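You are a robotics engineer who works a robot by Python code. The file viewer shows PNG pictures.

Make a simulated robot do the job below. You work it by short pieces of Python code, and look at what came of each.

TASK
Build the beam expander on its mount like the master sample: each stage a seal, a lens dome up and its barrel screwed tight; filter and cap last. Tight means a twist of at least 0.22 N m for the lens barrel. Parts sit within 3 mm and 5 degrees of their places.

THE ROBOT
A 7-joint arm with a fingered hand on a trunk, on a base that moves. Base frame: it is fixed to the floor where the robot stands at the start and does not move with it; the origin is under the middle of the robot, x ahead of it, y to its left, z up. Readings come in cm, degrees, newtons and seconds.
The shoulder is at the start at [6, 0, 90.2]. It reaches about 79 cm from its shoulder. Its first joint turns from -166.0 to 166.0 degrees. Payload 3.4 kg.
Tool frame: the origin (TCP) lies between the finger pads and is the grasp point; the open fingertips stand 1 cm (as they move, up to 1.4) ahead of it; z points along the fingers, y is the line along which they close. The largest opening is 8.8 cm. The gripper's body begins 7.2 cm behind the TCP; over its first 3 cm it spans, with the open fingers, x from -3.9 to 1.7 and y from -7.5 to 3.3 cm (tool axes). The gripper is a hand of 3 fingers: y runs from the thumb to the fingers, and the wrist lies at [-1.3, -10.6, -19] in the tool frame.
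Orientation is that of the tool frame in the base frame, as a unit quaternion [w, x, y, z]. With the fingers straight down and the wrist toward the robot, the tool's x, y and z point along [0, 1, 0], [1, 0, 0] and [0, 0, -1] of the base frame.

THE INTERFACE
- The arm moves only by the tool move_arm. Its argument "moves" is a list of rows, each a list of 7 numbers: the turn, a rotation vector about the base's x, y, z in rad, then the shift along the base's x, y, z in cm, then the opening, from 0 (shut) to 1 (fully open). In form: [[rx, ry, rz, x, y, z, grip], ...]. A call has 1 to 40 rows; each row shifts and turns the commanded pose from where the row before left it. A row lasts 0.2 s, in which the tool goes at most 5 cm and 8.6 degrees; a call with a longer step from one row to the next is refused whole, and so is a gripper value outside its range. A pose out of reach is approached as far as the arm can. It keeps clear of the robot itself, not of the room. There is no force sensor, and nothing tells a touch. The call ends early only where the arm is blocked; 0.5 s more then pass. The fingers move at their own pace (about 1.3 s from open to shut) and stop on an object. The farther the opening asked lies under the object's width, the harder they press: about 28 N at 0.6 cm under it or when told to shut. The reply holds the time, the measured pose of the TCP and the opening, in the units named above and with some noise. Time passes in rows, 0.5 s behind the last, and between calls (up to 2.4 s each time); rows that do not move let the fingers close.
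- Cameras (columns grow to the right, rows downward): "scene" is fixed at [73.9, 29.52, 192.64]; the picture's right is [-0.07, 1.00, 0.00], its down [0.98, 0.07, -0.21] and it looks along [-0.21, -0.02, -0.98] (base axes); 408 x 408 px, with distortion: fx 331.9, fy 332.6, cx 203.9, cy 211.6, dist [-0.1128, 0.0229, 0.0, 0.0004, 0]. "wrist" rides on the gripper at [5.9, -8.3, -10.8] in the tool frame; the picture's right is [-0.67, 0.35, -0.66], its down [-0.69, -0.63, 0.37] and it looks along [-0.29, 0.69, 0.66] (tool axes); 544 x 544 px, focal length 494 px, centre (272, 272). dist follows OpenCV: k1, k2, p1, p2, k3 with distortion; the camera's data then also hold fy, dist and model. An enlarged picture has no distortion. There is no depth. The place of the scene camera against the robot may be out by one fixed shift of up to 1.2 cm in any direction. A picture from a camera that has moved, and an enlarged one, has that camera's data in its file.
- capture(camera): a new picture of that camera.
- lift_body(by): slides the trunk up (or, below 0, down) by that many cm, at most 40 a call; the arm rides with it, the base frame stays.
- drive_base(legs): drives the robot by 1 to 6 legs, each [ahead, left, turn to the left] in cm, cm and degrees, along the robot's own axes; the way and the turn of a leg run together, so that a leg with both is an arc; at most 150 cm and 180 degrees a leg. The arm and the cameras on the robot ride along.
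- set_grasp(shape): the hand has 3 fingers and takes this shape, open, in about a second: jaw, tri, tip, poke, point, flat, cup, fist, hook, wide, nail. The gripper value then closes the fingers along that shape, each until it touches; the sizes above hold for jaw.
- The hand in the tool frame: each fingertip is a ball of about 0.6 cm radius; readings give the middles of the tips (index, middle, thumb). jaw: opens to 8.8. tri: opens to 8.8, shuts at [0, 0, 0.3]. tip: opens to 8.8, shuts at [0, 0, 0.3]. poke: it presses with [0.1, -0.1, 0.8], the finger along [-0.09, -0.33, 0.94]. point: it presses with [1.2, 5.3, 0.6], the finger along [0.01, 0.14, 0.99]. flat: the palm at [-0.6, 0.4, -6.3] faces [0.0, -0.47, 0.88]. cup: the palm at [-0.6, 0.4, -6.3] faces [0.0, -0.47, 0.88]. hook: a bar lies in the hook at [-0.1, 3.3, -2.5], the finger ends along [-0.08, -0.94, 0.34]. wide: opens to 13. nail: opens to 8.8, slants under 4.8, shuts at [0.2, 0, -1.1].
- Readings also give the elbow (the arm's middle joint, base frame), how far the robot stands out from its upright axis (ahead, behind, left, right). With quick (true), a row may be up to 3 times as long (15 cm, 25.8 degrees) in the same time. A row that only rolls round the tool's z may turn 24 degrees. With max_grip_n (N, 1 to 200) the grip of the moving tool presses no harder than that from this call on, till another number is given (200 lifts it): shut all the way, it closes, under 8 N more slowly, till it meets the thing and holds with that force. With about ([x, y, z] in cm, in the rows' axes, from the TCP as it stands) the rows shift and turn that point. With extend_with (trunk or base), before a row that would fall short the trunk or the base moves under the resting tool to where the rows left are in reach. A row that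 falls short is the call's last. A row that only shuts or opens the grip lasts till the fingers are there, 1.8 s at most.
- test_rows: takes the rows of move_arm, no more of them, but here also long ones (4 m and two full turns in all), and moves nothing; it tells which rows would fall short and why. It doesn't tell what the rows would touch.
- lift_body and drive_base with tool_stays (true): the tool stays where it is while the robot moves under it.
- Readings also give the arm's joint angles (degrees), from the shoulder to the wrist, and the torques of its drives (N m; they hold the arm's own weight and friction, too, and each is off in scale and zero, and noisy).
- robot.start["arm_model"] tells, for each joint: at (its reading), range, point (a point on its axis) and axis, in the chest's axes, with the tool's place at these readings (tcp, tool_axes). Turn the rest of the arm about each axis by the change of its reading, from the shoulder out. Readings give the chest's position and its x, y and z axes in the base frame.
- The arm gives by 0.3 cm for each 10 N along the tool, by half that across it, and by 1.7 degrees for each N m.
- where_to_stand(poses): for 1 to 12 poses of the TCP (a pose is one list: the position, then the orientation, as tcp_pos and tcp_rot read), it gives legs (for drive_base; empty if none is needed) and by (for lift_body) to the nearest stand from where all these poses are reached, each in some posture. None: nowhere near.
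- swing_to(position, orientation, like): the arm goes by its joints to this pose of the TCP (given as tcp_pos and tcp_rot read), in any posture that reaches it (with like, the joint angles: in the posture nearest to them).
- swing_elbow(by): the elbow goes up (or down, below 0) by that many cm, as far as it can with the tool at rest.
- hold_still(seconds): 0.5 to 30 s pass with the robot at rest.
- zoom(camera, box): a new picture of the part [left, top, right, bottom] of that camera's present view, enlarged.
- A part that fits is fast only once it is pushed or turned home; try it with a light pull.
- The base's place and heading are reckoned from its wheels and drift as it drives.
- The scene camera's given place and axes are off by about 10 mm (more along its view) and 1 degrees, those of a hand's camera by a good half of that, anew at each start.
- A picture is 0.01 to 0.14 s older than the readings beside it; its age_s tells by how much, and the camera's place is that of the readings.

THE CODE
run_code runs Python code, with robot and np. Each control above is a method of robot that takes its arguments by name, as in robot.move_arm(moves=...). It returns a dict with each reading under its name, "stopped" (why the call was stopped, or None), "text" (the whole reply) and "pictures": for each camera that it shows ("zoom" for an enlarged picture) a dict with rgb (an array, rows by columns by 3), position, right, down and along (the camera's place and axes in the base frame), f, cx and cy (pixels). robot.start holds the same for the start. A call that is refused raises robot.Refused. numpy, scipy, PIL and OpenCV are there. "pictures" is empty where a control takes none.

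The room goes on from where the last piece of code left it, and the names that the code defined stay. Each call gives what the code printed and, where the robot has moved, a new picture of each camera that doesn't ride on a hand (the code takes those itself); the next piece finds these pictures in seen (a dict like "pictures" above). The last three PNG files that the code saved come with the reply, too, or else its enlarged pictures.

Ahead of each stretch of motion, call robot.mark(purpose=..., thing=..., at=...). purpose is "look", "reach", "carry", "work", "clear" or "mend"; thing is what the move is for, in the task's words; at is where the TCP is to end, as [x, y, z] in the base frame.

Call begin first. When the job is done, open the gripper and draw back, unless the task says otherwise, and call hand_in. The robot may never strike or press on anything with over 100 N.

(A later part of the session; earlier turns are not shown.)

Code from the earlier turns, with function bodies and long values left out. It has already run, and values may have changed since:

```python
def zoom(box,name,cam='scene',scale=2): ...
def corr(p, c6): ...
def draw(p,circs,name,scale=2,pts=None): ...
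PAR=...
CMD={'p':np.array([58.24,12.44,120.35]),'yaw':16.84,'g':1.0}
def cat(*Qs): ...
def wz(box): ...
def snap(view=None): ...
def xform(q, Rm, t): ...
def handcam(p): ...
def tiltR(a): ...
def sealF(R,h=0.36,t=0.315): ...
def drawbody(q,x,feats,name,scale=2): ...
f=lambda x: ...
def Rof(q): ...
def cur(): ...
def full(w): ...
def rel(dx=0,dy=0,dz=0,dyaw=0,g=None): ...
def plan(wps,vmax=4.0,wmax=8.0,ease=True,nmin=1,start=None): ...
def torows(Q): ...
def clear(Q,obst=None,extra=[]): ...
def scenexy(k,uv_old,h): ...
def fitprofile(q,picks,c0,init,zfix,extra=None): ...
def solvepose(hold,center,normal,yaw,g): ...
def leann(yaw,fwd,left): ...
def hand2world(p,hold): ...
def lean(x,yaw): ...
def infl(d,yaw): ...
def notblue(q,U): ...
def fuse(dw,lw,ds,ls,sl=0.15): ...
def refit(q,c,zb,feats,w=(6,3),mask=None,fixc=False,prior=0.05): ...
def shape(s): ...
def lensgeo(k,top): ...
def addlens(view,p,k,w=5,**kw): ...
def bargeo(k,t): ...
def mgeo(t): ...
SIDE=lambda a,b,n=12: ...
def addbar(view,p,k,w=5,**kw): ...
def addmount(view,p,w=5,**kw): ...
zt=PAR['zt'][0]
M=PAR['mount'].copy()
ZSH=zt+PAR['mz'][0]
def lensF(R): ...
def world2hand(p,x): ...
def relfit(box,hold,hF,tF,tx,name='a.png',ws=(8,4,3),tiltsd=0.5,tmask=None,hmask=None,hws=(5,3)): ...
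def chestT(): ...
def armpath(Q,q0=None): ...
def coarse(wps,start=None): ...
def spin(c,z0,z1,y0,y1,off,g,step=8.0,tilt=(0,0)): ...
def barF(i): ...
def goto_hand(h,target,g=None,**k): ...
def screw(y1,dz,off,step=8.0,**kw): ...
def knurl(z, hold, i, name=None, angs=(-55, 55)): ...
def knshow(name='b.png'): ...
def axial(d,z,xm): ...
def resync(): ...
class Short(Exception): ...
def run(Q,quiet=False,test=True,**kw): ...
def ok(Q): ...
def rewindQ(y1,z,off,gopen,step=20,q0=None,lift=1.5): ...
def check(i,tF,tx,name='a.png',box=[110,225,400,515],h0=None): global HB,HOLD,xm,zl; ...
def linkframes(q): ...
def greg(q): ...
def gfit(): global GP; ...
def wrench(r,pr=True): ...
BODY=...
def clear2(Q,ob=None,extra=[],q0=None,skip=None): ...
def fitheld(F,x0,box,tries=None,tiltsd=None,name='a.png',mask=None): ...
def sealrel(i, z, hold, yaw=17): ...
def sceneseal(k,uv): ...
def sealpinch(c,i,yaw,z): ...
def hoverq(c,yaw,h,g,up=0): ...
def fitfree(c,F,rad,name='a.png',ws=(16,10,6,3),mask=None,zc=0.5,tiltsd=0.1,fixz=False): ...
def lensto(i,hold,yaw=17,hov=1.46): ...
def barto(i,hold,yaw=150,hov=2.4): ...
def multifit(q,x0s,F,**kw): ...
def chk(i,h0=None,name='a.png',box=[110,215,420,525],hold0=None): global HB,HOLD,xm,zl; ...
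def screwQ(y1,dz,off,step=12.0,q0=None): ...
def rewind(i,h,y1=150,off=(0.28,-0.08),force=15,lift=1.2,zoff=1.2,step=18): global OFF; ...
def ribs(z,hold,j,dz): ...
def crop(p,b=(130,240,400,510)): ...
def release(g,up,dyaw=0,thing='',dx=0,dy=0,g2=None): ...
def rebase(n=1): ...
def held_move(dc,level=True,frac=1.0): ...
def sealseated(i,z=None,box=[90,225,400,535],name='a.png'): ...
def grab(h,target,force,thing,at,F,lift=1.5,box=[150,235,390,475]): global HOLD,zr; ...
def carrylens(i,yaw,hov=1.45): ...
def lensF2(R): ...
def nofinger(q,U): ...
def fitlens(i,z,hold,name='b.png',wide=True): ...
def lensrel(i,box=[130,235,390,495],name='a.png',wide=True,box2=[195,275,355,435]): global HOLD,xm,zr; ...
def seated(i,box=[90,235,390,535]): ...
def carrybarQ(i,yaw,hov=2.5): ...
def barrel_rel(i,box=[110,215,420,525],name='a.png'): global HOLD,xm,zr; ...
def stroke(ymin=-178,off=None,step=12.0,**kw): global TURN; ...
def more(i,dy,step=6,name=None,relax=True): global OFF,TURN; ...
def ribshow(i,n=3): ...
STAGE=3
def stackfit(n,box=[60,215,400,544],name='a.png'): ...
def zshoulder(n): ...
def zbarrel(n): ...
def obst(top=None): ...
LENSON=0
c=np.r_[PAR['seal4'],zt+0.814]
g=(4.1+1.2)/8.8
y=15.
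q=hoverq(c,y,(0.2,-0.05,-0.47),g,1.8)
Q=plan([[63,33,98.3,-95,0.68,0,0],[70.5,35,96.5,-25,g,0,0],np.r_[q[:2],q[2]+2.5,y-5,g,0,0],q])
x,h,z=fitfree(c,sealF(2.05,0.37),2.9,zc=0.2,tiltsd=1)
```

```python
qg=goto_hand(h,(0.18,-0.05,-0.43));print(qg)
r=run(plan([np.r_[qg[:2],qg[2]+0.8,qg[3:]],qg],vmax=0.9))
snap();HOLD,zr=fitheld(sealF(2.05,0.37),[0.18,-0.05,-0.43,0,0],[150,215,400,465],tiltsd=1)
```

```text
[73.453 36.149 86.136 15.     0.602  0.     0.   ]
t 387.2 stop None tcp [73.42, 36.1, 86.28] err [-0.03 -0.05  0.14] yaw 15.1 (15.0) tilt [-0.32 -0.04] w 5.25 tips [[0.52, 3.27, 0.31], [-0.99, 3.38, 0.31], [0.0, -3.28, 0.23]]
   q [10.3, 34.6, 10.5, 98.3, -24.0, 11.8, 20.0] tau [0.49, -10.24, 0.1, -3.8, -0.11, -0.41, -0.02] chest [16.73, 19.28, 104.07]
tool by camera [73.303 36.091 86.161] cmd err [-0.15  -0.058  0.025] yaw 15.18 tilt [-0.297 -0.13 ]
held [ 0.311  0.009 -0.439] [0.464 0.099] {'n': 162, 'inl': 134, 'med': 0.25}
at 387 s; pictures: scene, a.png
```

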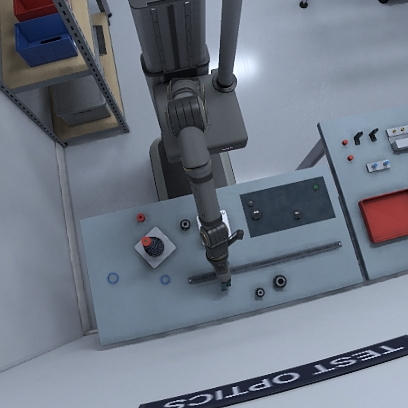

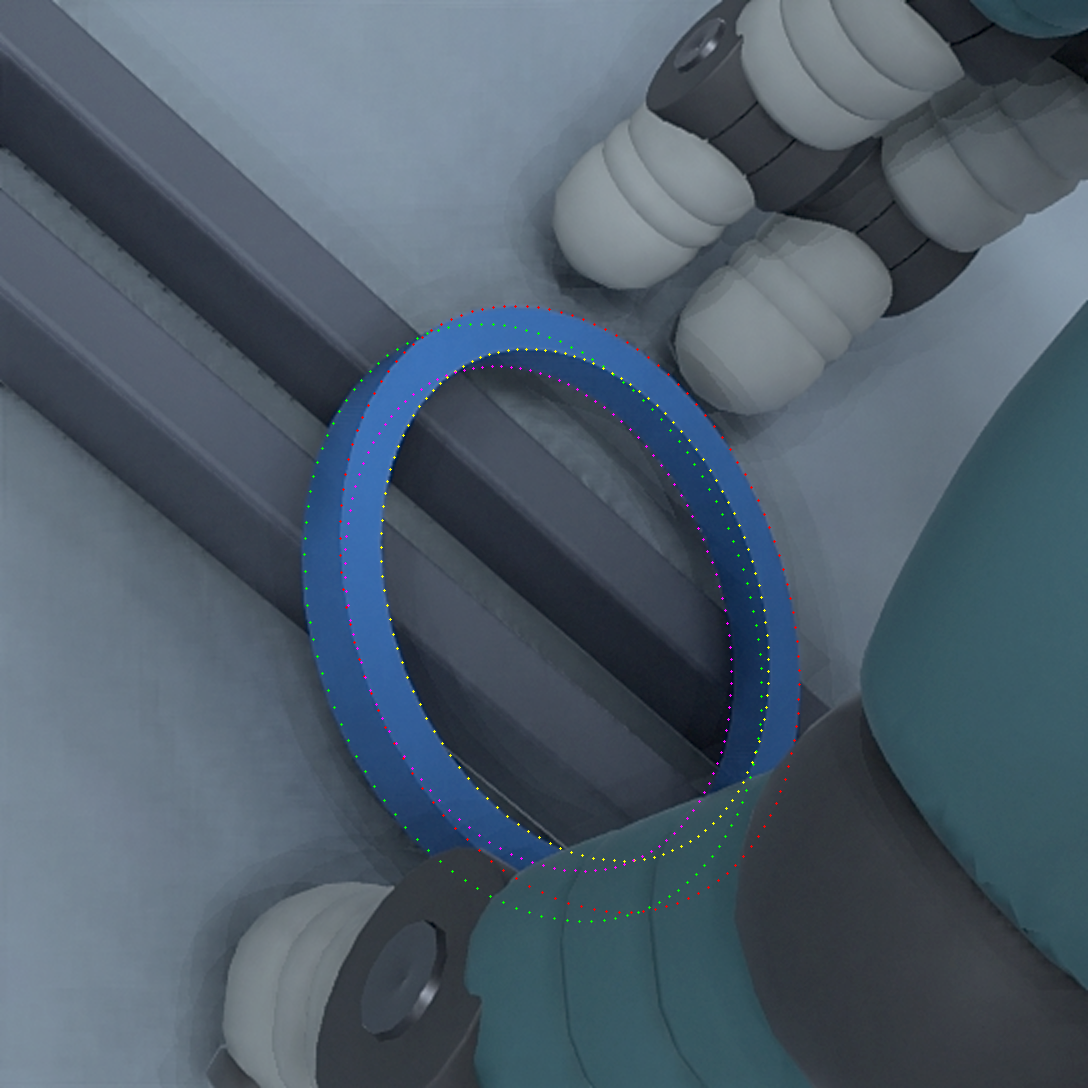

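```python
q0=cur();q1=goto_hand(HOLD,(0.22,-0.02,HOLD[2]),g=0.52);qc=q1.copy();qc[4]=0.39
r=run(np.array([q0,q1,qc,qc,qc]),max_grip_n=5)
robot.mark(purpose='carry',thing='fourth seal',at=[M[0],M[1],zshoulder(3)+0.9])
r=run(plan([rel(0,0,1.6)],vmax=0.8,ease=False))
snap();HOLD,zr=fitheld(sealF(2.05,0.37),[0.22,-0.05,-0.43,0,0],[150,215,400,465],tries=[np.zeros(5),np.r_[0,0,-0.3,0,0],np.r_[0,0,-1.5,0,0]])
```

```text
t 389.0 stop None tcp [73.44, 36.0, 86.24] err [-0.06 -0.07  0.1 ] yaw 15.1 (15.0) tilt [-0.32 -0.04] w 3.62 tips [[0.49, 2.42, 0.27], [-0.92, 2.5, 0.27], [0.1, -2.42, 0.19]]
   q [10.4, 34.5, 10.5, 98.4, -24.0, 11.6, 20.0] tau [0.29, -10.02, 0.43, -4.03, -0.07, -0.36, 0.01] chest [16.73, 19.28, 104.07]
t 390.0 stop None tcp [73.41, 36.03, 87.79] err [-0.09 -0.04  0.05] yaw 15.1 (15.0) tilt [-0.32 -0.04] w 3.52 tips [[0.55, 2.38, 0.43], [-0.92, 2.5, 0.27], [0.1, -2.42, 0.19]]
   q [11.8, 32.7, 12.2, 98.2, -23.2, 13.8, 18.8] tau [0.41, -10.28, 0.48, -4.21, -0.08, -0.27, 0.01] chest [16.73, 19.28, 104.07]
tool by camera [73.361 35.95  87.811] cmd err [-0.143 -0.119  0.075] yaw 15.18 tilt [-0.259 -0.197]
held [ 0.337  0.176 -0.422] [ 0.214 -1.731] {'n': 126, 'inl': 106, 'med': 0.41}
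at 390 s; pictures: scene, a.png
```

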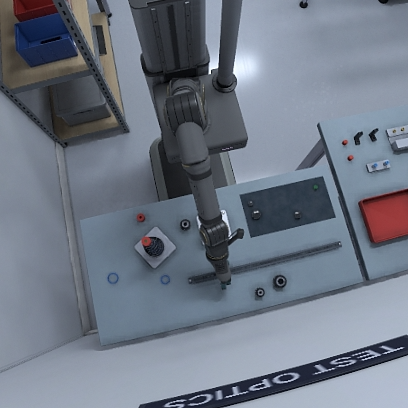

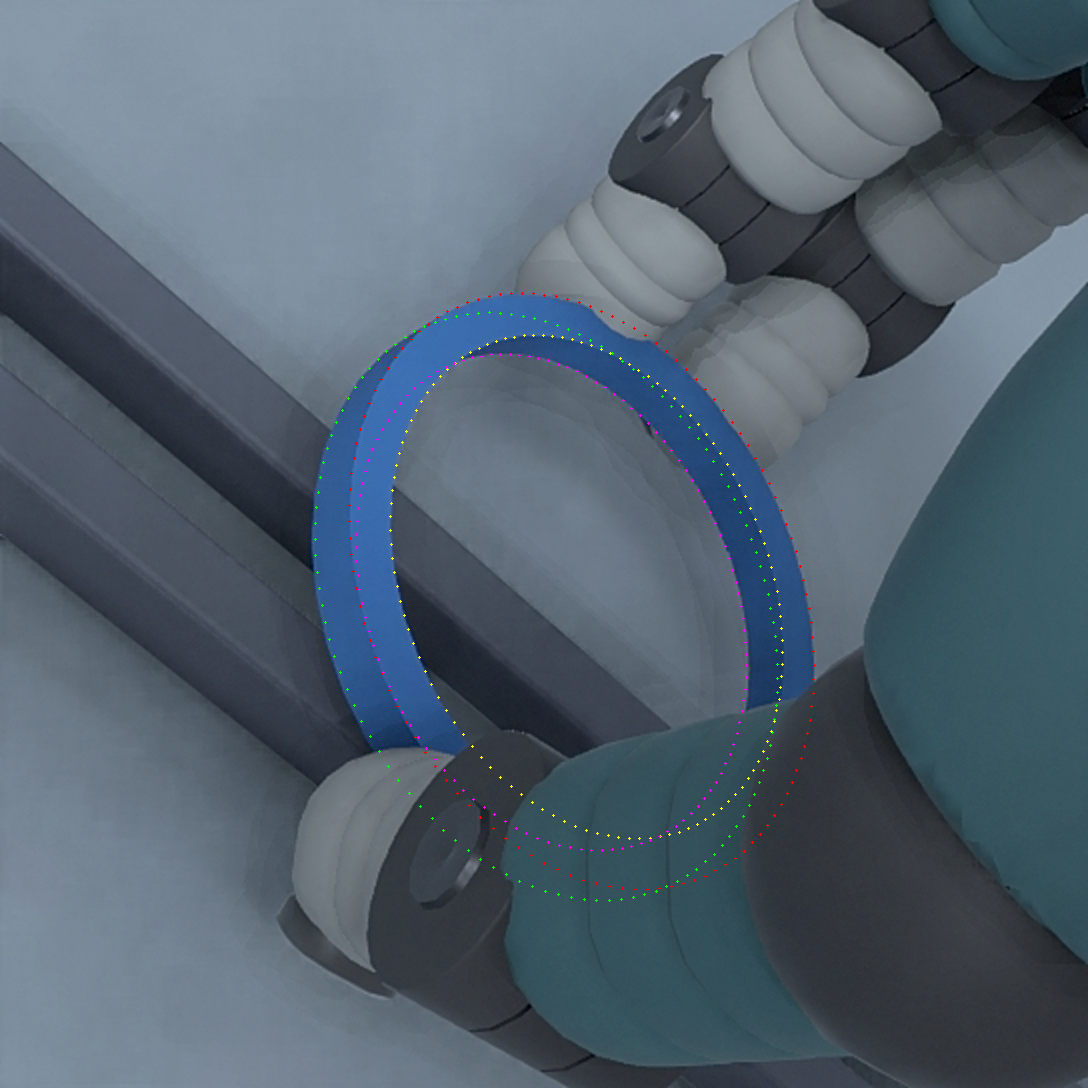

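```python
q=solvepose(HOLD,np.r_[M,zshoulder(3)+1.55],np.array([0,0,1.]),8.,cur()[4]);q0=cur();g=q0[4];print(q)
W=[np.r_[q0[:2]+[-1.2,-0.3],92.5,14,g,0,0],np.r_[q[:2]+[7,1.7],q[2]+1.5,11,g,q[5:]*0.6],np.r_[q[:2]+[0.5,0.1],q[2]+0.9,q[3:]],q]
Q=plan(W,vmax=3.0);print(ok(Q),clear2(Q,skip=(0,len(Q)-3),extra=[([0,-2.5,0.3],0.8)]))
r=run(Q)
def sealmeas(i,box=[150,215,420,485]):
    global HOLD,zr
    snap();HOLD,zr=fitheld(sealF(2.95-0.3*i,0.37),HOLD,box,name='b.png',tries=[np.zeros(5),np.r_[0.15,0,0,0,0],np.r_[0,0,-0.15,0,0]])
    return sealrel(i,zr,HOLD,CMD['yaw'])
d,dw,ds=sealmeas(3)
```

```text
[58.843 32.584 96.482  8.     0.39   1.685  0.453]
True ('n', 9, 'sample', (13.1, 0, [-1.3, -10.6, -19]), 'stack', (1.9, 6, [0, -2.5, 0.3]), 'forearm', (7.8, 0), 'ikerr', 0.0, array([ 20.,  -8.,  20., 132.,  -4.,  19.,  14.]))
t 392.4 stop None tcp [58.77, 32.4, 96.41] err [-0.07 -0.18 -0.07] yaw 8.0 (8.0) tilt [-0.68  1.66] w 3.55 tips [[0.51, 2.38, 0.26], [-0.92, 2.5, 0.27], [0.1, -2.42, 0.19]]
   q [20.6, -8.1, 20.1, 132.0, -3.8, 19.2, 12.8] tau [0.37, -3.4, -0.26, -4.34, -0.16, -0.28, 0.05] chest [16.69, 19.27, 104.07]
tool by camera [58.867 32.421 96.636] cmd err [ 0.024 -0.163  0.154] yaw 8.00 tilt [-0.628  1.6  ]
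held [ 0.317  0.088 -0.324] [ 0.198 -0.179] {'n': 136, 'inl': 86, 'med': 0.49}
barrel [59.197 32.254 92.707] {'n': 184, 'inl': 174, 'med': 0.25}
wrist rel [-0.115 -0.155  1.812] lean [ 0.227 -1.486]
scene rel [ 0.651 -0.094  1.812] [-33.902   3.316] {'n': 18, 'inl': 13, 'med': 0.42}
fused [ 0.463 -0.235  1.188]
at 392 s; pictures: scene, b.png, a.png, c.png
```

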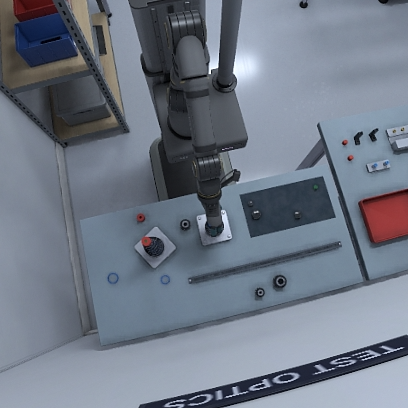

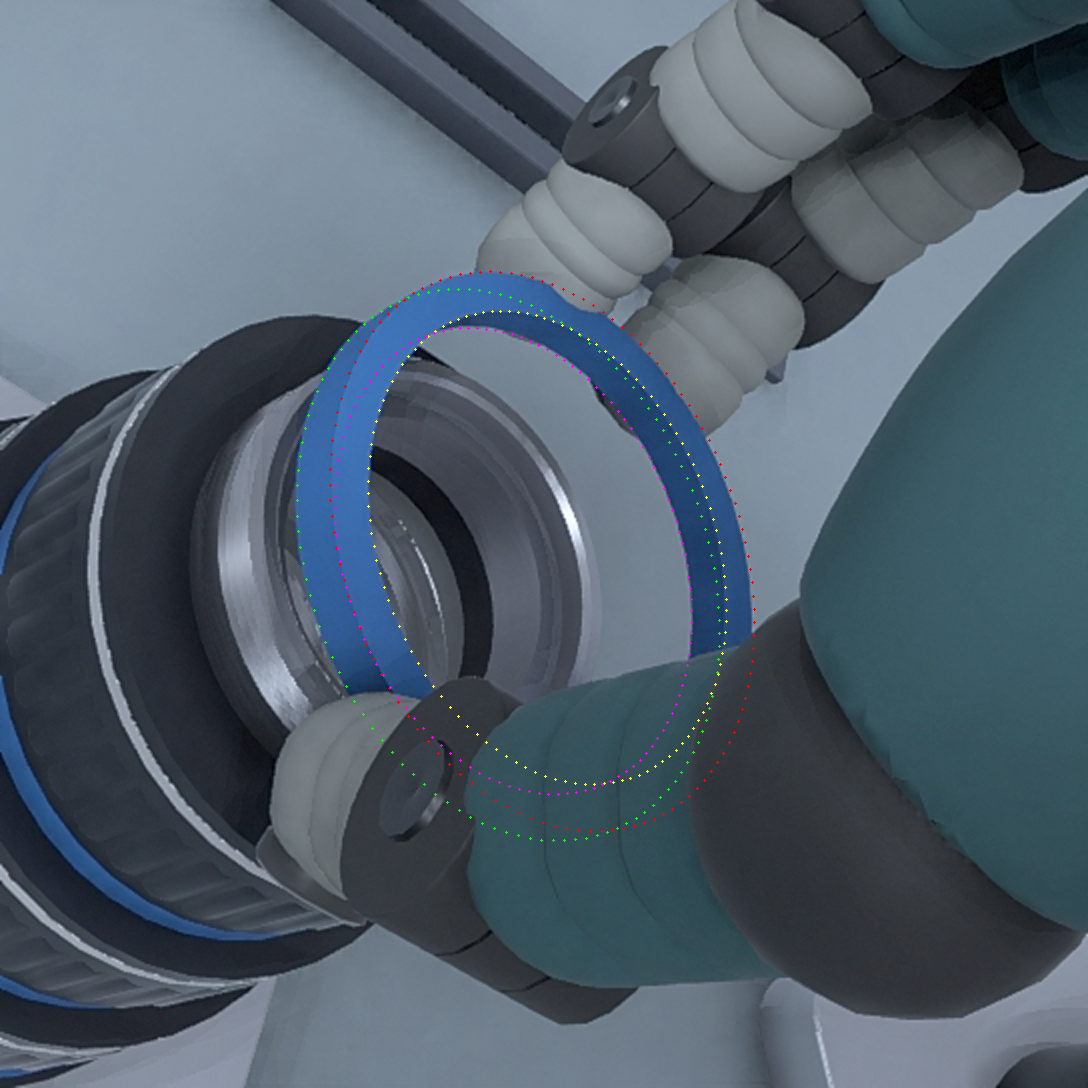

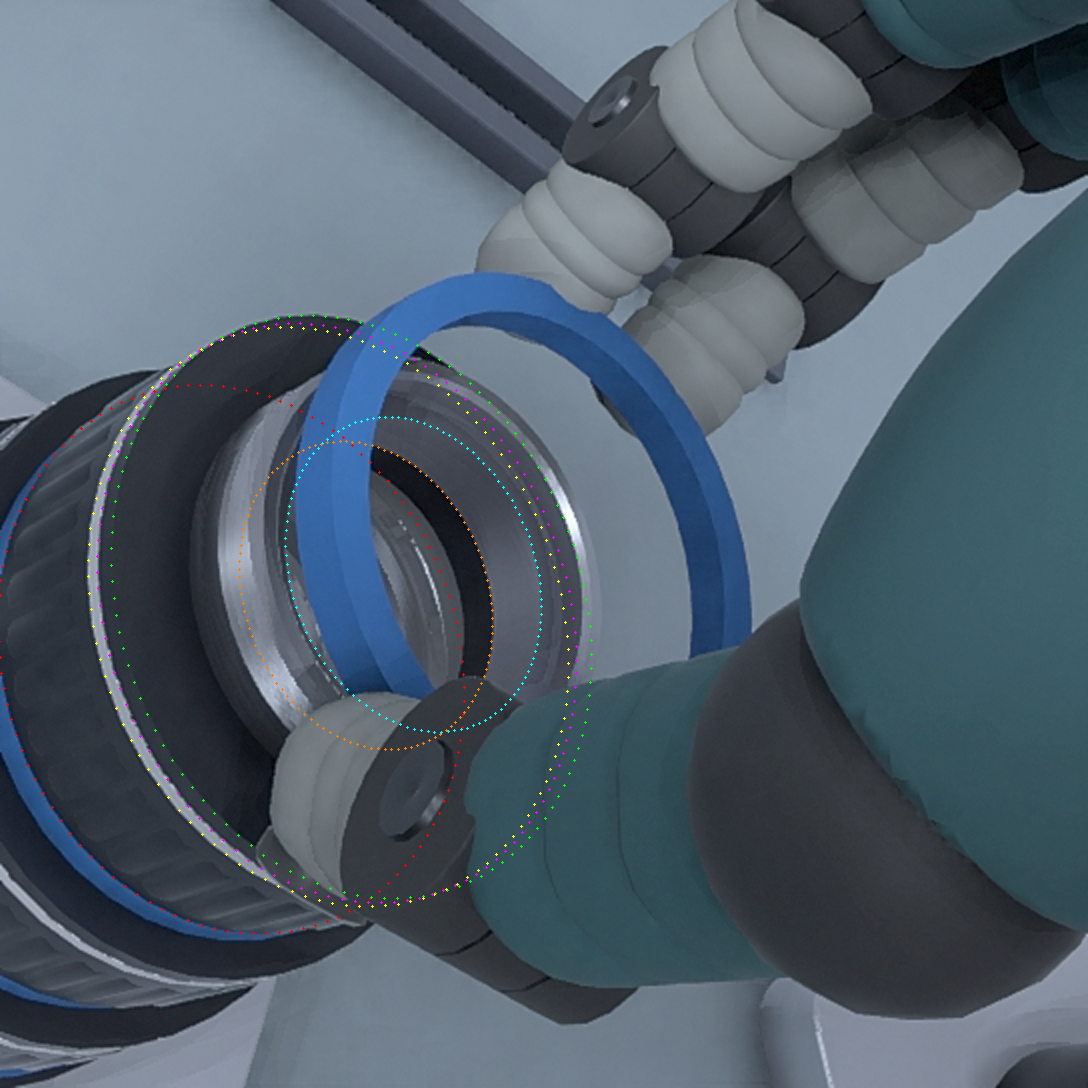

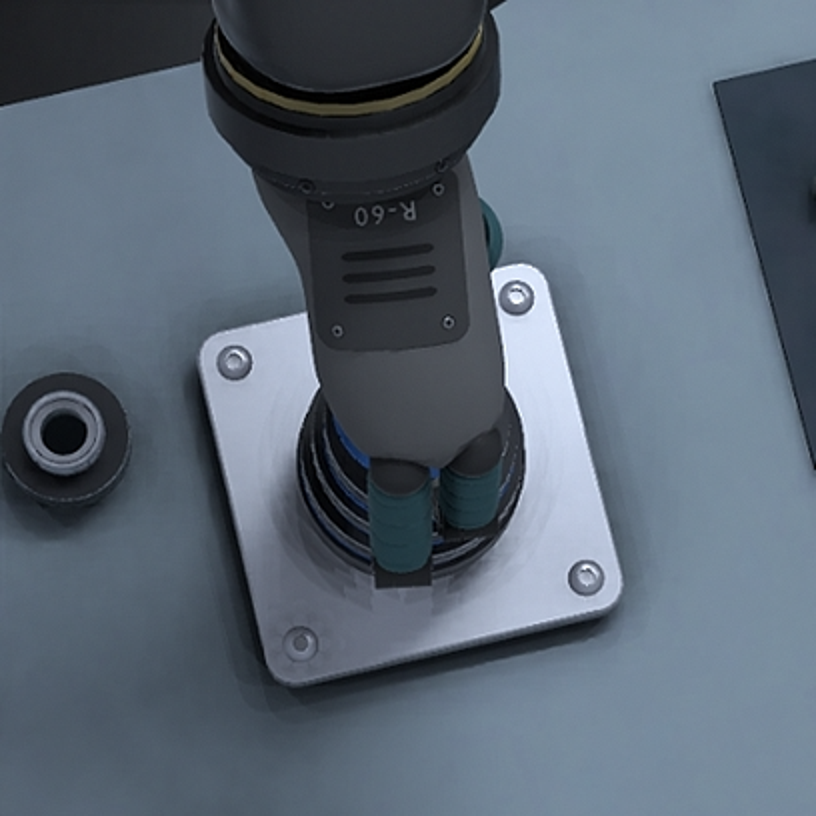

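```python
def sealmeas(i,box=[150,215,420,485],scene=False):
    global HOLD,zr
    snap();HOLD,zr=fitheld(sealF(2.95-0.3*i,0.37),HOLD,box,name='b.png',tries=[np.zeros(5),np.r_[0.15,0,0,0,0],np.r_[0,0,-0.15,0,0]])
    if scene: return sealrel(i,zr,HOLD,CMD['yaw'])[0]
    qw=corr(zr,PAR['cw']);F=barF(i-1)
    xb,info=multifit(qw,[np.r_[M+[dx,0],zbarrel(i-1)+dz,0,0] for dz in(0,-0.12,0.12) for dx in (0,0.15)],F,ws=(12,6,3),tiltsd=0.1,mask=notblue);print('barrel',xb[:3],info)
    xr=hand2world(zr,HOLD);dw=xr[:3]-xb[:3]-[0,0,1.773];print('wrist rel',dw,'lean',lean(xr,CMD['yaw']));return dw
q=held_move(np.array([0.11,0.13,-0.78]))
r=run(plan([q],vmax=0.4,ease=False));d=sealmeas(3)
```

```text
t 393.3 stop None tcp [58.86, 32.65, 95.76] err [-0.09 -0.07  0.07] yaw 8.0 (8.0) tilt [-0.76  0.35] w 3.55 tips [[0.51, 2.38, 0.26], [-0.92, 2.5, 0.27], [0.1, -2.42, 0.19]]
   q [22.4, -6.8, 23.0, 132.2, -9.5, 18.3, 18.4] tau [0.81, -3.49, -0.34, -4.33, -0.12, -0.41, 0.03] chest [16.69, 19.28, 104.07]
tool by camera [58.702 32.613 95.818] cmd err [-0.249 -0.11   0.124] yaw 8.03 tilt [-0.674  0.331]
held [ 0.294  0.051 -0.295] [-0.124  0.439] {'n': 133, 'inl': 84, 'med': 0.4}
barrel [59.011 32.233 92.69 ] {'n': 170, 'inl': 156, 'med': 0.24}
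wrist rel [-0.135  0.067  1.047] lean [ 0.771 -0.855]
at 393 s; pictures: scene, b.png
```

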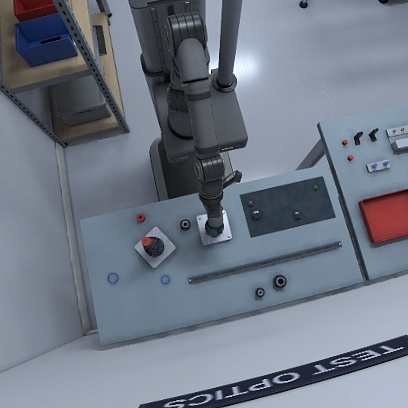

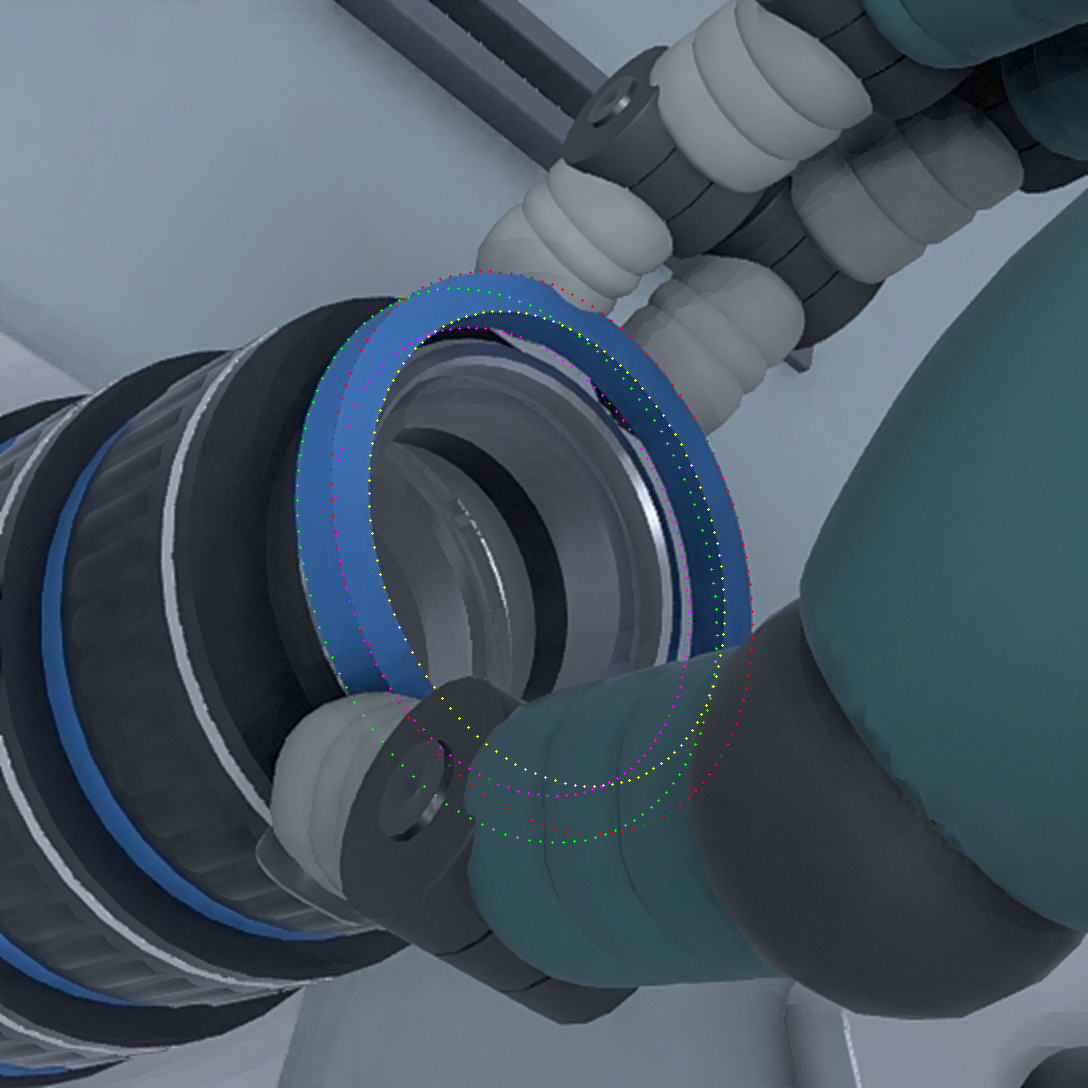

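```python
r=run(plan([rel(0.11,-0.055,-0.13)],vmax=0.2,ease=False));d=sealmeas(3)
```

```text
t 393.8 stop None tcp [58.93, 32.55, 95.73] err [-0.13 -0.12  0.17] yaw 8.0 (8.0) tilt [-0.59  0.36] w 3.55 tips [[0.51, 2.38, 0.26], [-0.92, 2.5, 0.27], [0.1, -2.42, 0.19]]
   q [22.5, -6.4, 23.1, 132.0, -9.9, 18.1, 18.7] tau [0.78, -3.68, -0.17, -4.6, -0.14, -0.35, 0.05] chest [16.69, 19.27, 104.07]
tool by camera [59.004 32.679 95.739] cmd err [-0.057  0.011  0.175] yaw 8.10 tilt [-0.586  0.359]
held [ 0.249 -0.024 -0.214] [-0.42   0.814] {'n': 131, 'inl': 87, 'med': 0.43}
barrel [59.176 32.339 92.738] {'n': 174, 'inl': 154, 'med': 0.24}
wrist rel [-0.075  0.062  1.002] lean [ 0.977 -1.244]
at 394 s; pictures: scene, b.png
```

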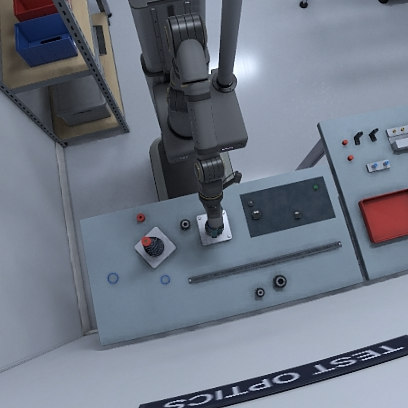

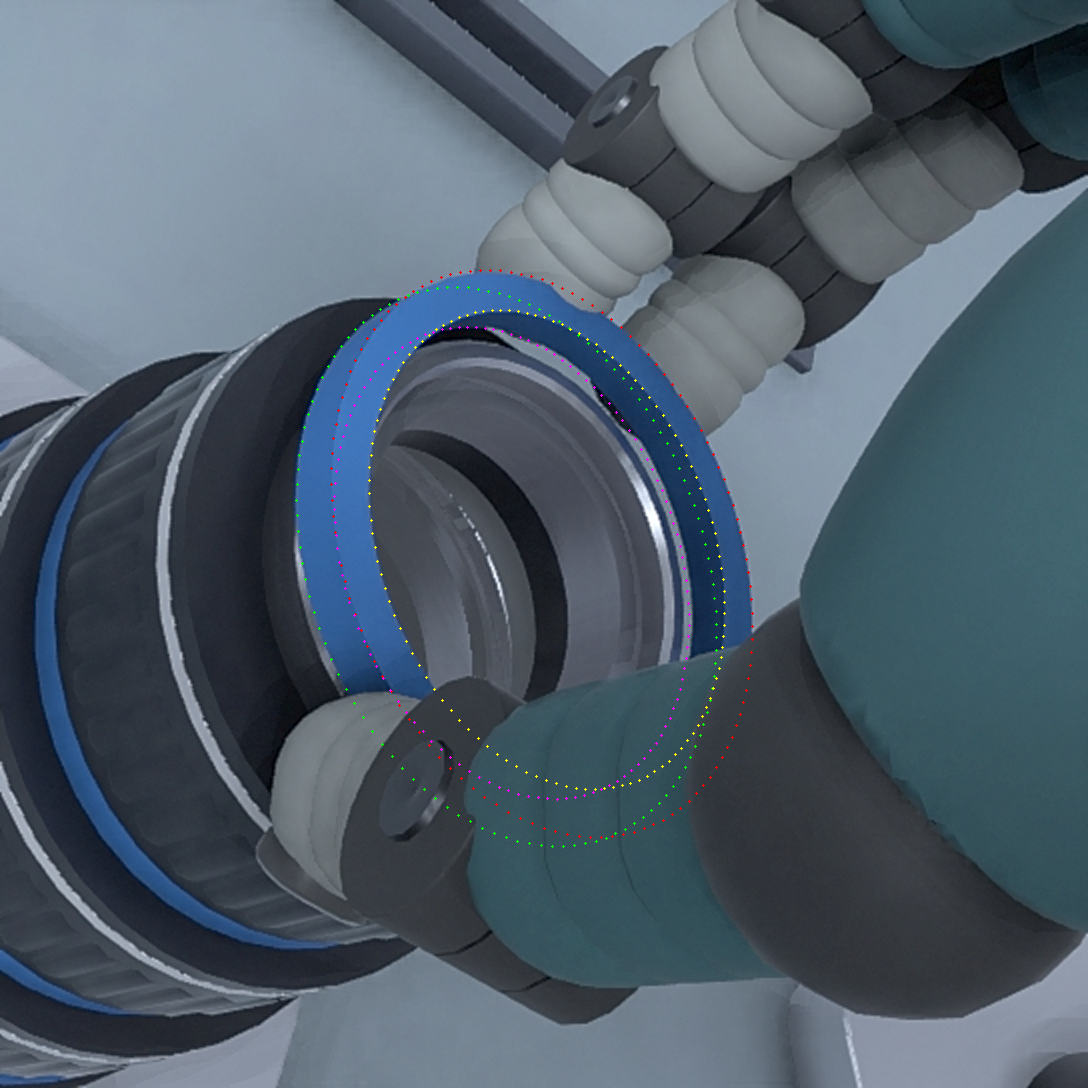

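```python
HOLD=np.r_[0.30,0.06,-0.31,0,0]
r=run(plan([rel(-0.01,-0.015,-0.48)],vmax=0.18,ease=False));wrench(r);d=sealmeas(3)
```

```text
t 394.9 stop None tcp [59.1, 32.56, 95.29] err [ 0.05 -0.09  0.21] yaw 8.0 (8.0) tilt [-0.27  0.39] w 3.48 tips [[0.53, 2.18, 0.35], [-0.91, 2.34, 0.24], [0.1, -2.42, 0.19]]
   q [23.0, -6.0, 23.8, 132.4, -11.7, 17.1, 20.4] tau [0.54, -2.16, -0.26, -3.04, -0.09, -0.01, 0.04] chest [16.54, 19.38, 104.09]
t 394.9 hand pushes (tool x,y,z) N [0.4 1.  4.9] clockwise twist 0.09 +- 0.11
tool by camera [58.919 32.673 95.298] cmd err [-0.132  0.02   0.214] yaw 7.86 tilt [-0.255  0.27 ]
held [ 0.048 -0.586  0.332] [-3.229 -1.407] {'n': 87, 'inl': 71, 'med': 0.45}
barrel [59.044 32.347 92.605] {'n': 164, 'inl': 141, 'med': 0.25}
wrist rel [-0.611  0.167  1.245] lean [3.469 1.105]
at 395 s; pictures: scene, b.png
```

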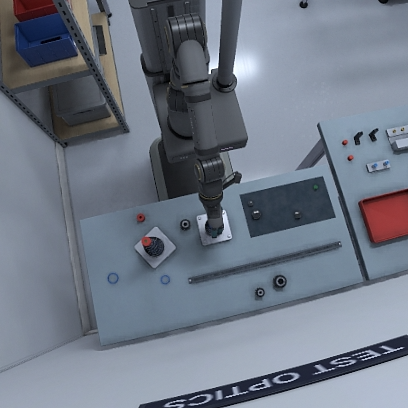

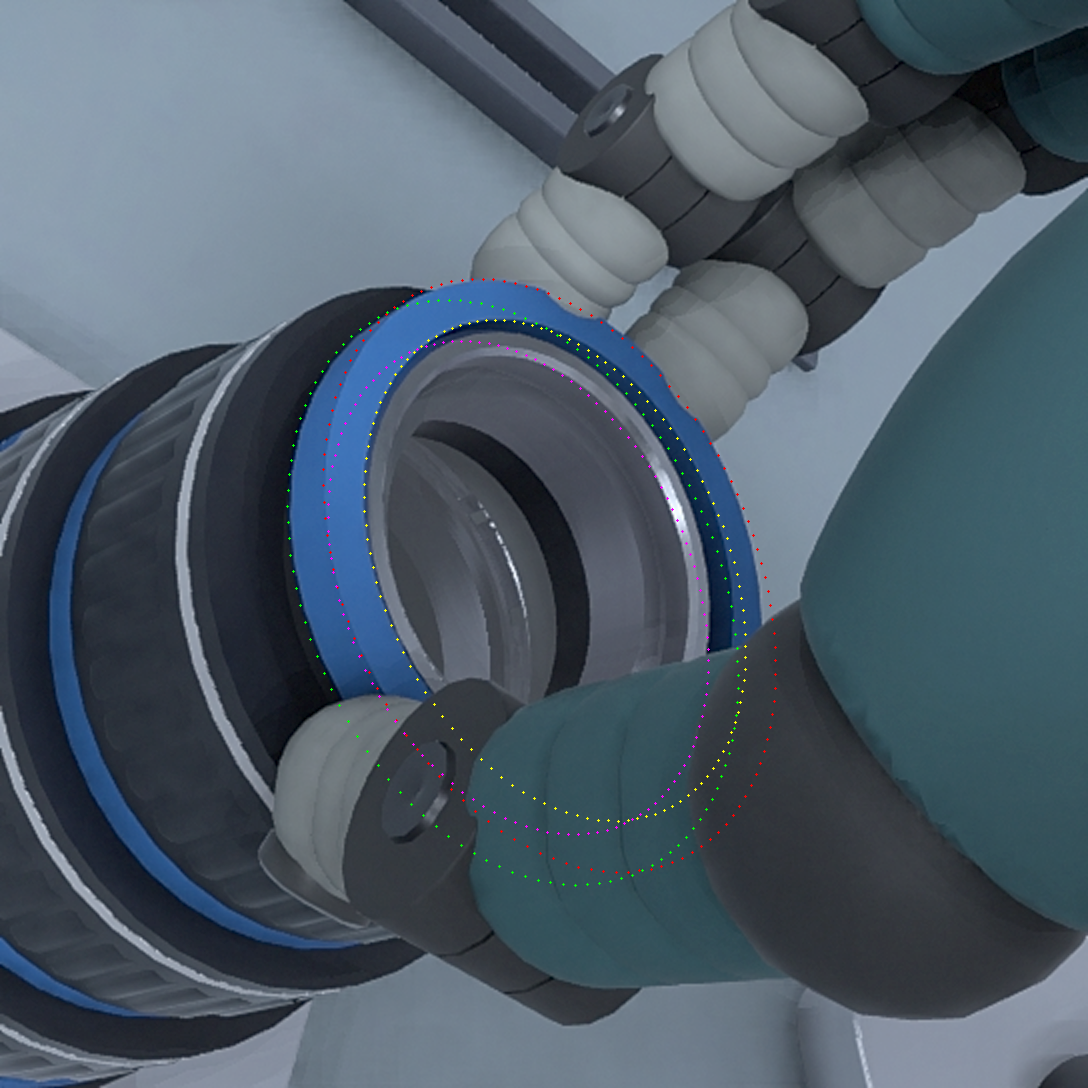

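```python
r=release(0.58,2.8,8,'fourth seal')
sealseated(3)
```

```text
t 396.9 stop None tcp [59.03, 32.66, 97.94] err [-0.02  0.01  0.06] yaw 15.9 (16.0) tilt [0.16 0.02] w 5.08 tips [[0.5, 3.1, 0.34], [-0.9, 3.16, 0.32], [-0.03, -3.26, 0.33]]
   q [15.7, -8.7, 13.5, 130.0, 7.3, 21.4, -6.7] tau [-0.04, -4.18, -0.42, -4.8, 0.07, -0.25, -0.03] chest [16.56, 19.38, 104.09]
tool by camera [59.016 32.647 98.049] cmd err [-0.036 -0.007  0.165] yaw 15.91 tilt [0.109 0.155]
barrel [59.072 32.324 92.701] {'n': 216, 'inl': 195, 'med': 0.24}
seal [-0.152  0.051  0.245] [0.851 1.794] {'n': 89, 'inl': 65, 'med': 0.51}
on axis: height 0.038, side 0.002
at 397 s; pictures: scene, a.png
```

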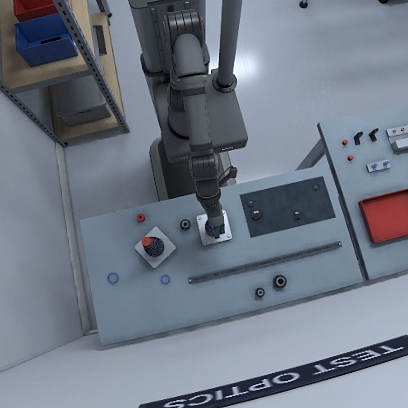

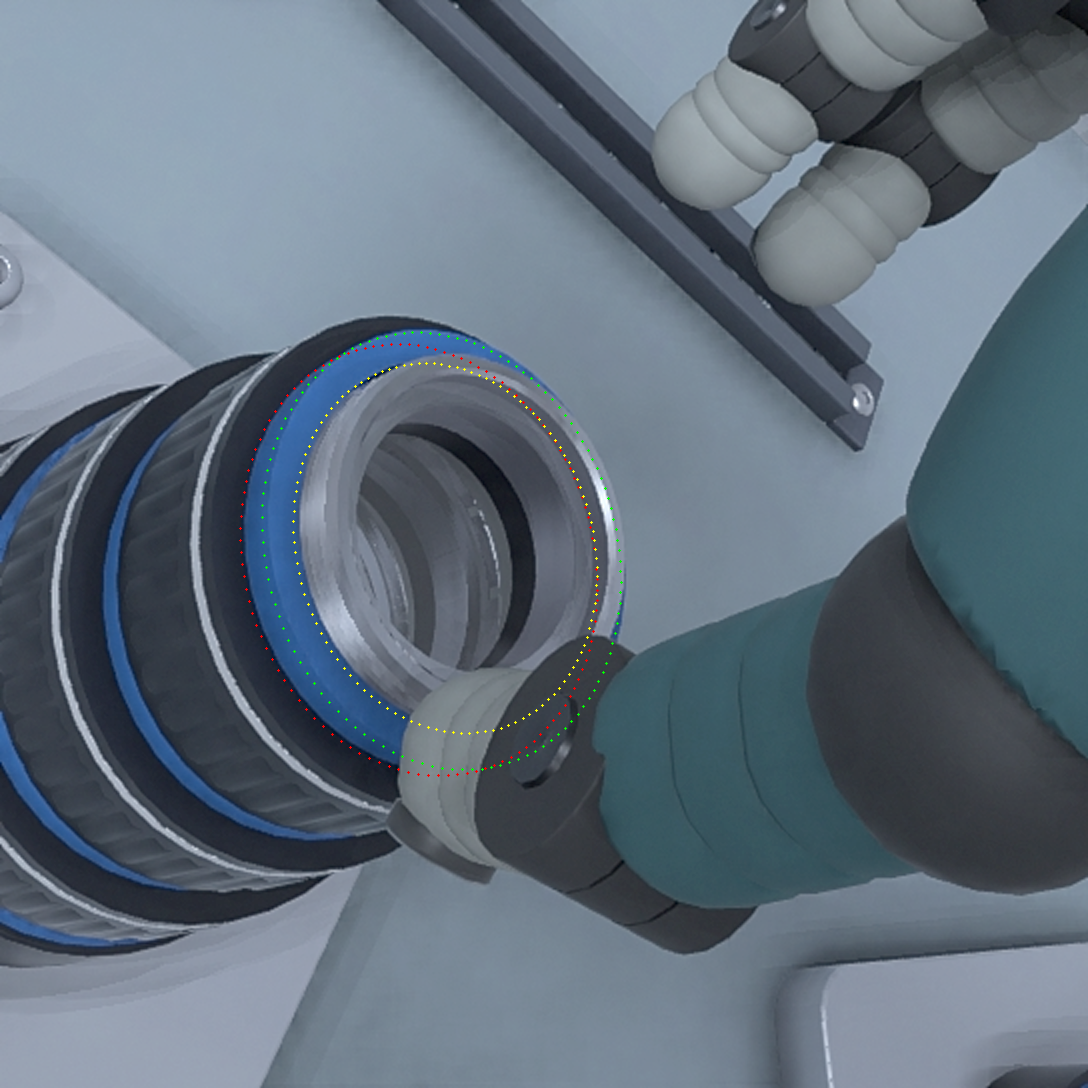

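```python
c=np.r_[PAR['lensb'],zt+0.2];g=(2*1.444+1.2)/8.8
q=hoverq(c,72.,(0.2,0,-1.15),g,2.2)
robot.mark(purpose='reach',thing='fourth lens',at=list(q[:3]-[0,0,2.2]))
Q=plan([np.r_[cur()[:2]+[-2.2,6],98,35,0.53,0,0],np.r_[q[:2]+[0.3,-0.8],q[2]+3,66,g,0,0],q]);print(clear2(Q,skip=(1,99)))
r=run(Q)
x,h,z=fitfree(c,lensF(1.444),2.4)
```

```text
('n', 9, 'sample', (16.2, 0, [-0.6, -0.5, -7]), 'stack', (1.7, 0, [0, np.float64(3.1041460536143695), 0.0]), 'forearm', (9.9, 9), 'ikerr', 0.0, array([ -0.,  14.,  10., 125.,  61.,  27., -98.]))
t 399.2 stop None tcp [53.34, 45.85, 88.77] err [-0.19 -0.18  0.19] yaw 71.9 (72.0) tilt [-0.11  0.02] w 4.12 tips [[0.5, 2.56, 0.25], [-0.94, 2.61, 0.32], [-0.06, -2.59, 0.21]]
   q [-0.6, 12.9, 9.5, 125.5, 60.2, 27.3, -97.2] tau [0.82, -6.48, 0.46, -3.31, 0.2, 0.11, -0.01] chest [16.58, 19.4, 104.09]
tool by camera [53.29  46.022 88.806] cmd err [-0.239 -0.011  0.231] yaw 72.04 tilt [-0.057 -0.139]
world [53.647 46.179 85.202] {'n': 135, 'inl': 135, 'med': 0.01} hand [ 0.253  0.188 -3.595]
at 399 s; pictures: scene, a.png
```

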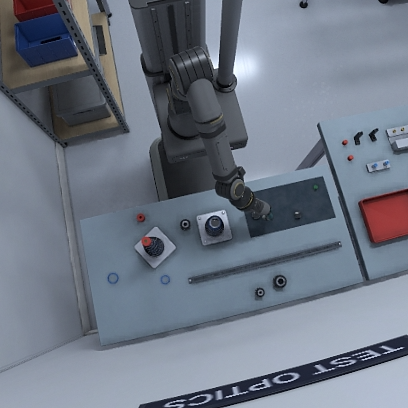

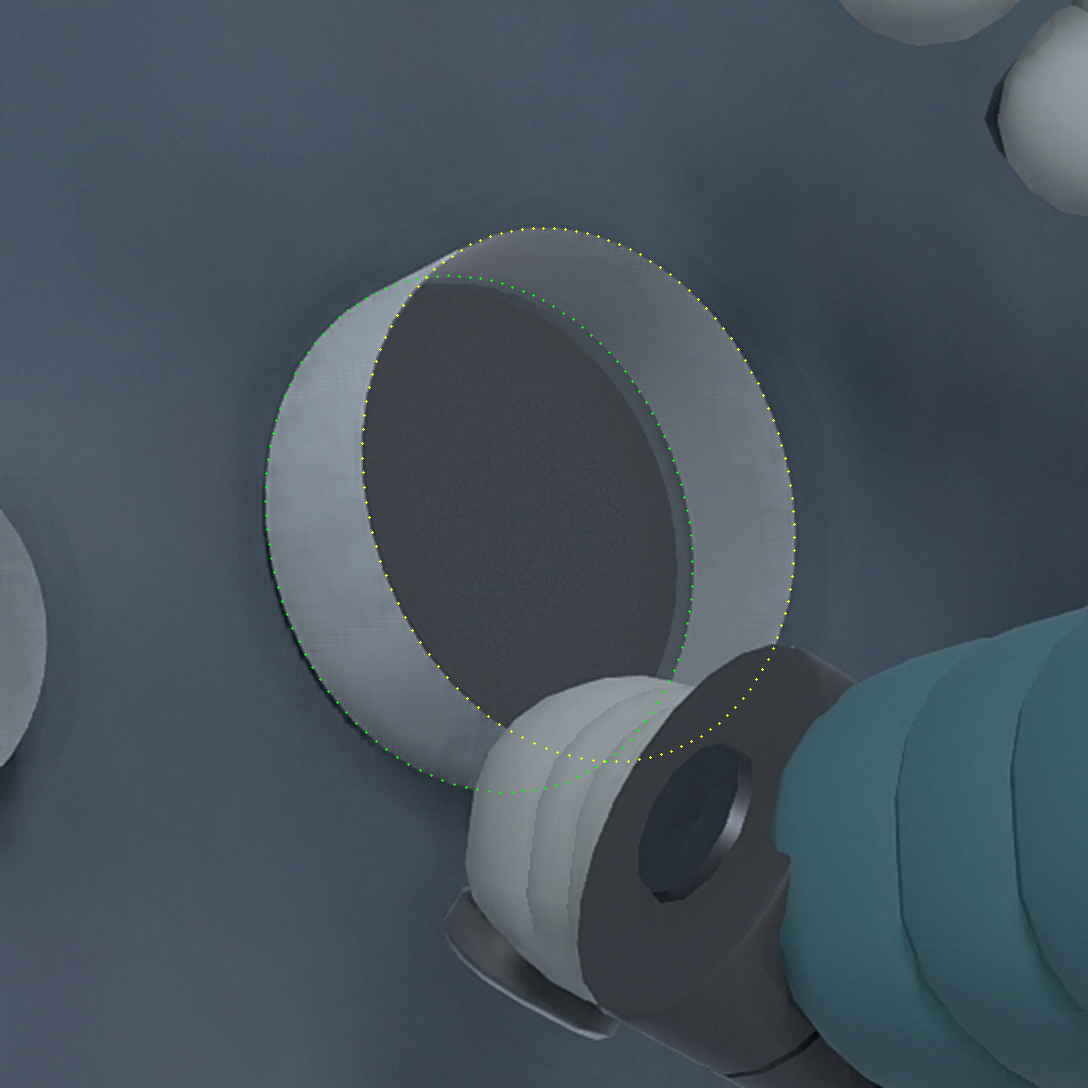

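```python
def geow(R): return R+0.6+np.sqrt((R+0.6)**2-0.72**2)-1.2
def grab(h,target,force,thing,at,F,lift=1.5,box=[150,235,390,475],g=0.0):
    global HOLD,zr
    qg=goto_hand(h,target);print(qg)
    Q=plan([np.r_[qg[:2],qg[2]+0.9,qg[3:]],qg],vmax=1.3);qc=qg.copy();qc[4]=g
    r=run(cat(Q,np.array([qg,qg,qc,qc,qc])),max_grip_n=force)
    robot.mark(purpose='carry',thing=thing,at=[float(a) for a in at])
    r=run(plan([rel(0,0,lift)],vmax=1.0))
    snap();HOLD,zr=fitheld(F,np.r_[target,0,0],box,tries=[np.zeros(5),np.r_[0.12,0,0,0,0],np.r_[0,0,0.12,0,0],np.r_[0,0,-0.12,0,0]])
grab(h,(0.17,0,-1.18),6,'fourth lens',[M[0],M[1],zshoulder(3)+1.8],lensF2(1.444),box=[195,275,355,435],g=(geow(1.444)-0.62)/8.8)
```

```text
[53.666 46.186 86.16  72.     0.465  0.     0.   ]
t 401.7 stop None tcp [53.59, 45.97, 86.44] err [-0.08 -0.22  0.28] yaw 71.9 (72.0) tilt [-0.11  0.02] w 2.26 tips [[0.49, 1.77, 0.25], [-0.99, 1.63, 0.31], [-0.07, -2.02, 0.32]]
   q [1.1, 17.5, 11.4, 125.4, 66.2, 24.5, -104.8] tau [0.36, -7.16, 0.15, -3.36, 0.08, 0.27, -0.01] chest [16.58, 19.4, 104.09]
t 402.7 stop None tcp [53.56, 46.09, 87.75] err [-0.11 -0.1   0.09] yaw 71.9 (72.0) tilt [-0.11  0.02] w 2.46 tips [[0.49, 1.77, 0.25], [-1.0, 1.66, 0.31], [0.01, -1.98, 0.24]]
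   q [0.0, 15.2, 10.4, 125.0, 62.4, 26.0, -100.0] tau [0.32, -7.54, -0.31, -3.86, 0.11, 0.32, 0.02] chest [16.58, 19.4, 104.09]
tool by camera [53.512 45.998 87.911] cmd err [-0.154 -0.188  0.251] yaw 71.92 tilt [ 0.046 -0.132]
held [ 0.119 -0.061 -1.136] [ 0.399 -0.396] {'n': 132, 'inl': 125, 'med': 0.2}
at 403 s; pictures: scene, a.png
```

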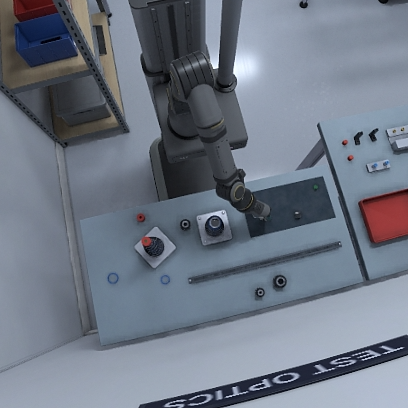

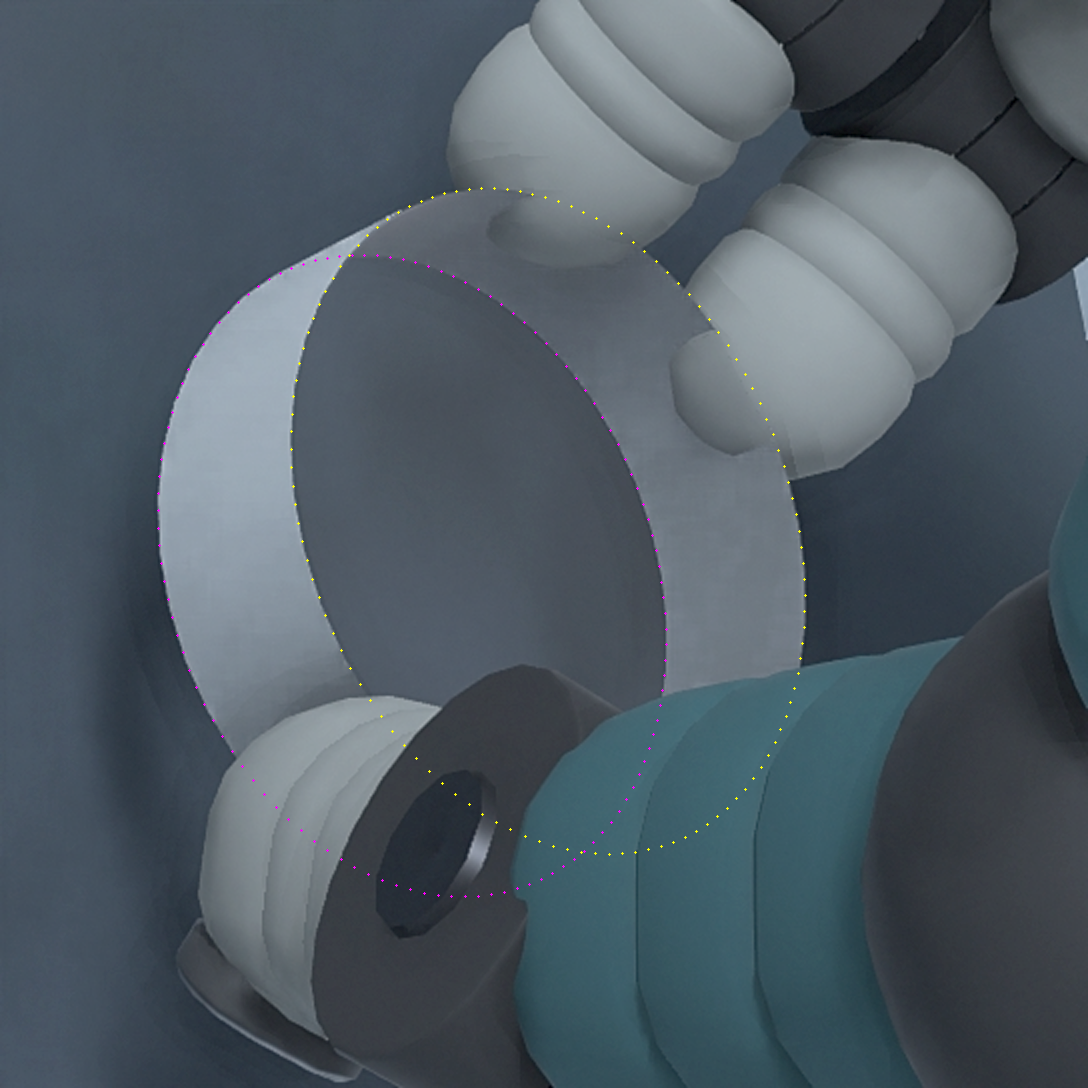

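```python
def carrylens(i,yaw,hov=1.4,corr_=(0.05,0.05,-0.12)):
    q=lensto(i,HOLD,yaw,hov);q[:3]+=corr_;q0=cur();g=q0[4];q[4]=g;u=q[:2]-q0[:2];L=np.linalg.norm(u)
    W=[np.r_[q0[:2]+u*0.12,q0[2]+(q[2]+1.5-q0[2])*0.55,q0[3]+(yaw-q0[3])*0.2,g,0,0],np.r_[q[:2]-u/L*5.5,q[2]+1.5,yaw+(q0[3]-yaw)*0.2,g,0,0],np.r_[q[:2]-u/L*0.3,q[2]+0.7,q[3:]],q]
    Q=plan(W,vmax=3.2);print(q,clear2(Q,skip=(0,len(Q)-3)));return run(Q)
r=carrylens(3,45.)
d=lensrel(3)
```

```text
[59.069 32.465 96.916 45.     0.243  0.     0.   ] ('n', 8, 'sample', (14.3, 8, [-1, -6.5, -13.5]), 'stack', (4.4, 5, [0, np.float64(-1.668495687392264), 0.0]), 'forearm', (9.0, 0), 'ikerr', 0.0, array([  7.,  -2.,  -4., 126.,  43.,  34., -71.]))
t 404.9 stop None tcp [58.88, 32.25, 97.12] err [-0.19 -0.22  0.2 ] yaw 45.2 (45.0) tilt [-0.06  0.15] w 2.35 tips [[0.49, 1.77, 0.25], [-0.89, 1.59, 0.26], [0.03, -1.85, 0.22]]
   q [7.1, -2.4, -4.3, 125.6, 42.6, 34.5, -70.9] tau [0.41, -4.57, -0.26, -4.26, 0.25, 0.01, -0.03] chest [16.58, 19.38, 104.09]
tool by camera [58.849 32.287 96.988] cmd err [-0.221 -0.178  0.072] yaw 45.21 tilt [-0.184  0.023]
held [ 0.137 -0.042 -1.139] [-0.851 -1.277] {'n': 130, 'inl': 122, 'med': 0.21}
target [58.963 32.333 92.55 ] {'n': 129, 'inl': 121, 'med': 0.26} rel to shoulder [ 0.035 -0.143  1.517] lean [0.987 1.142]
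at 405 s; pictures: scene, a.png
```

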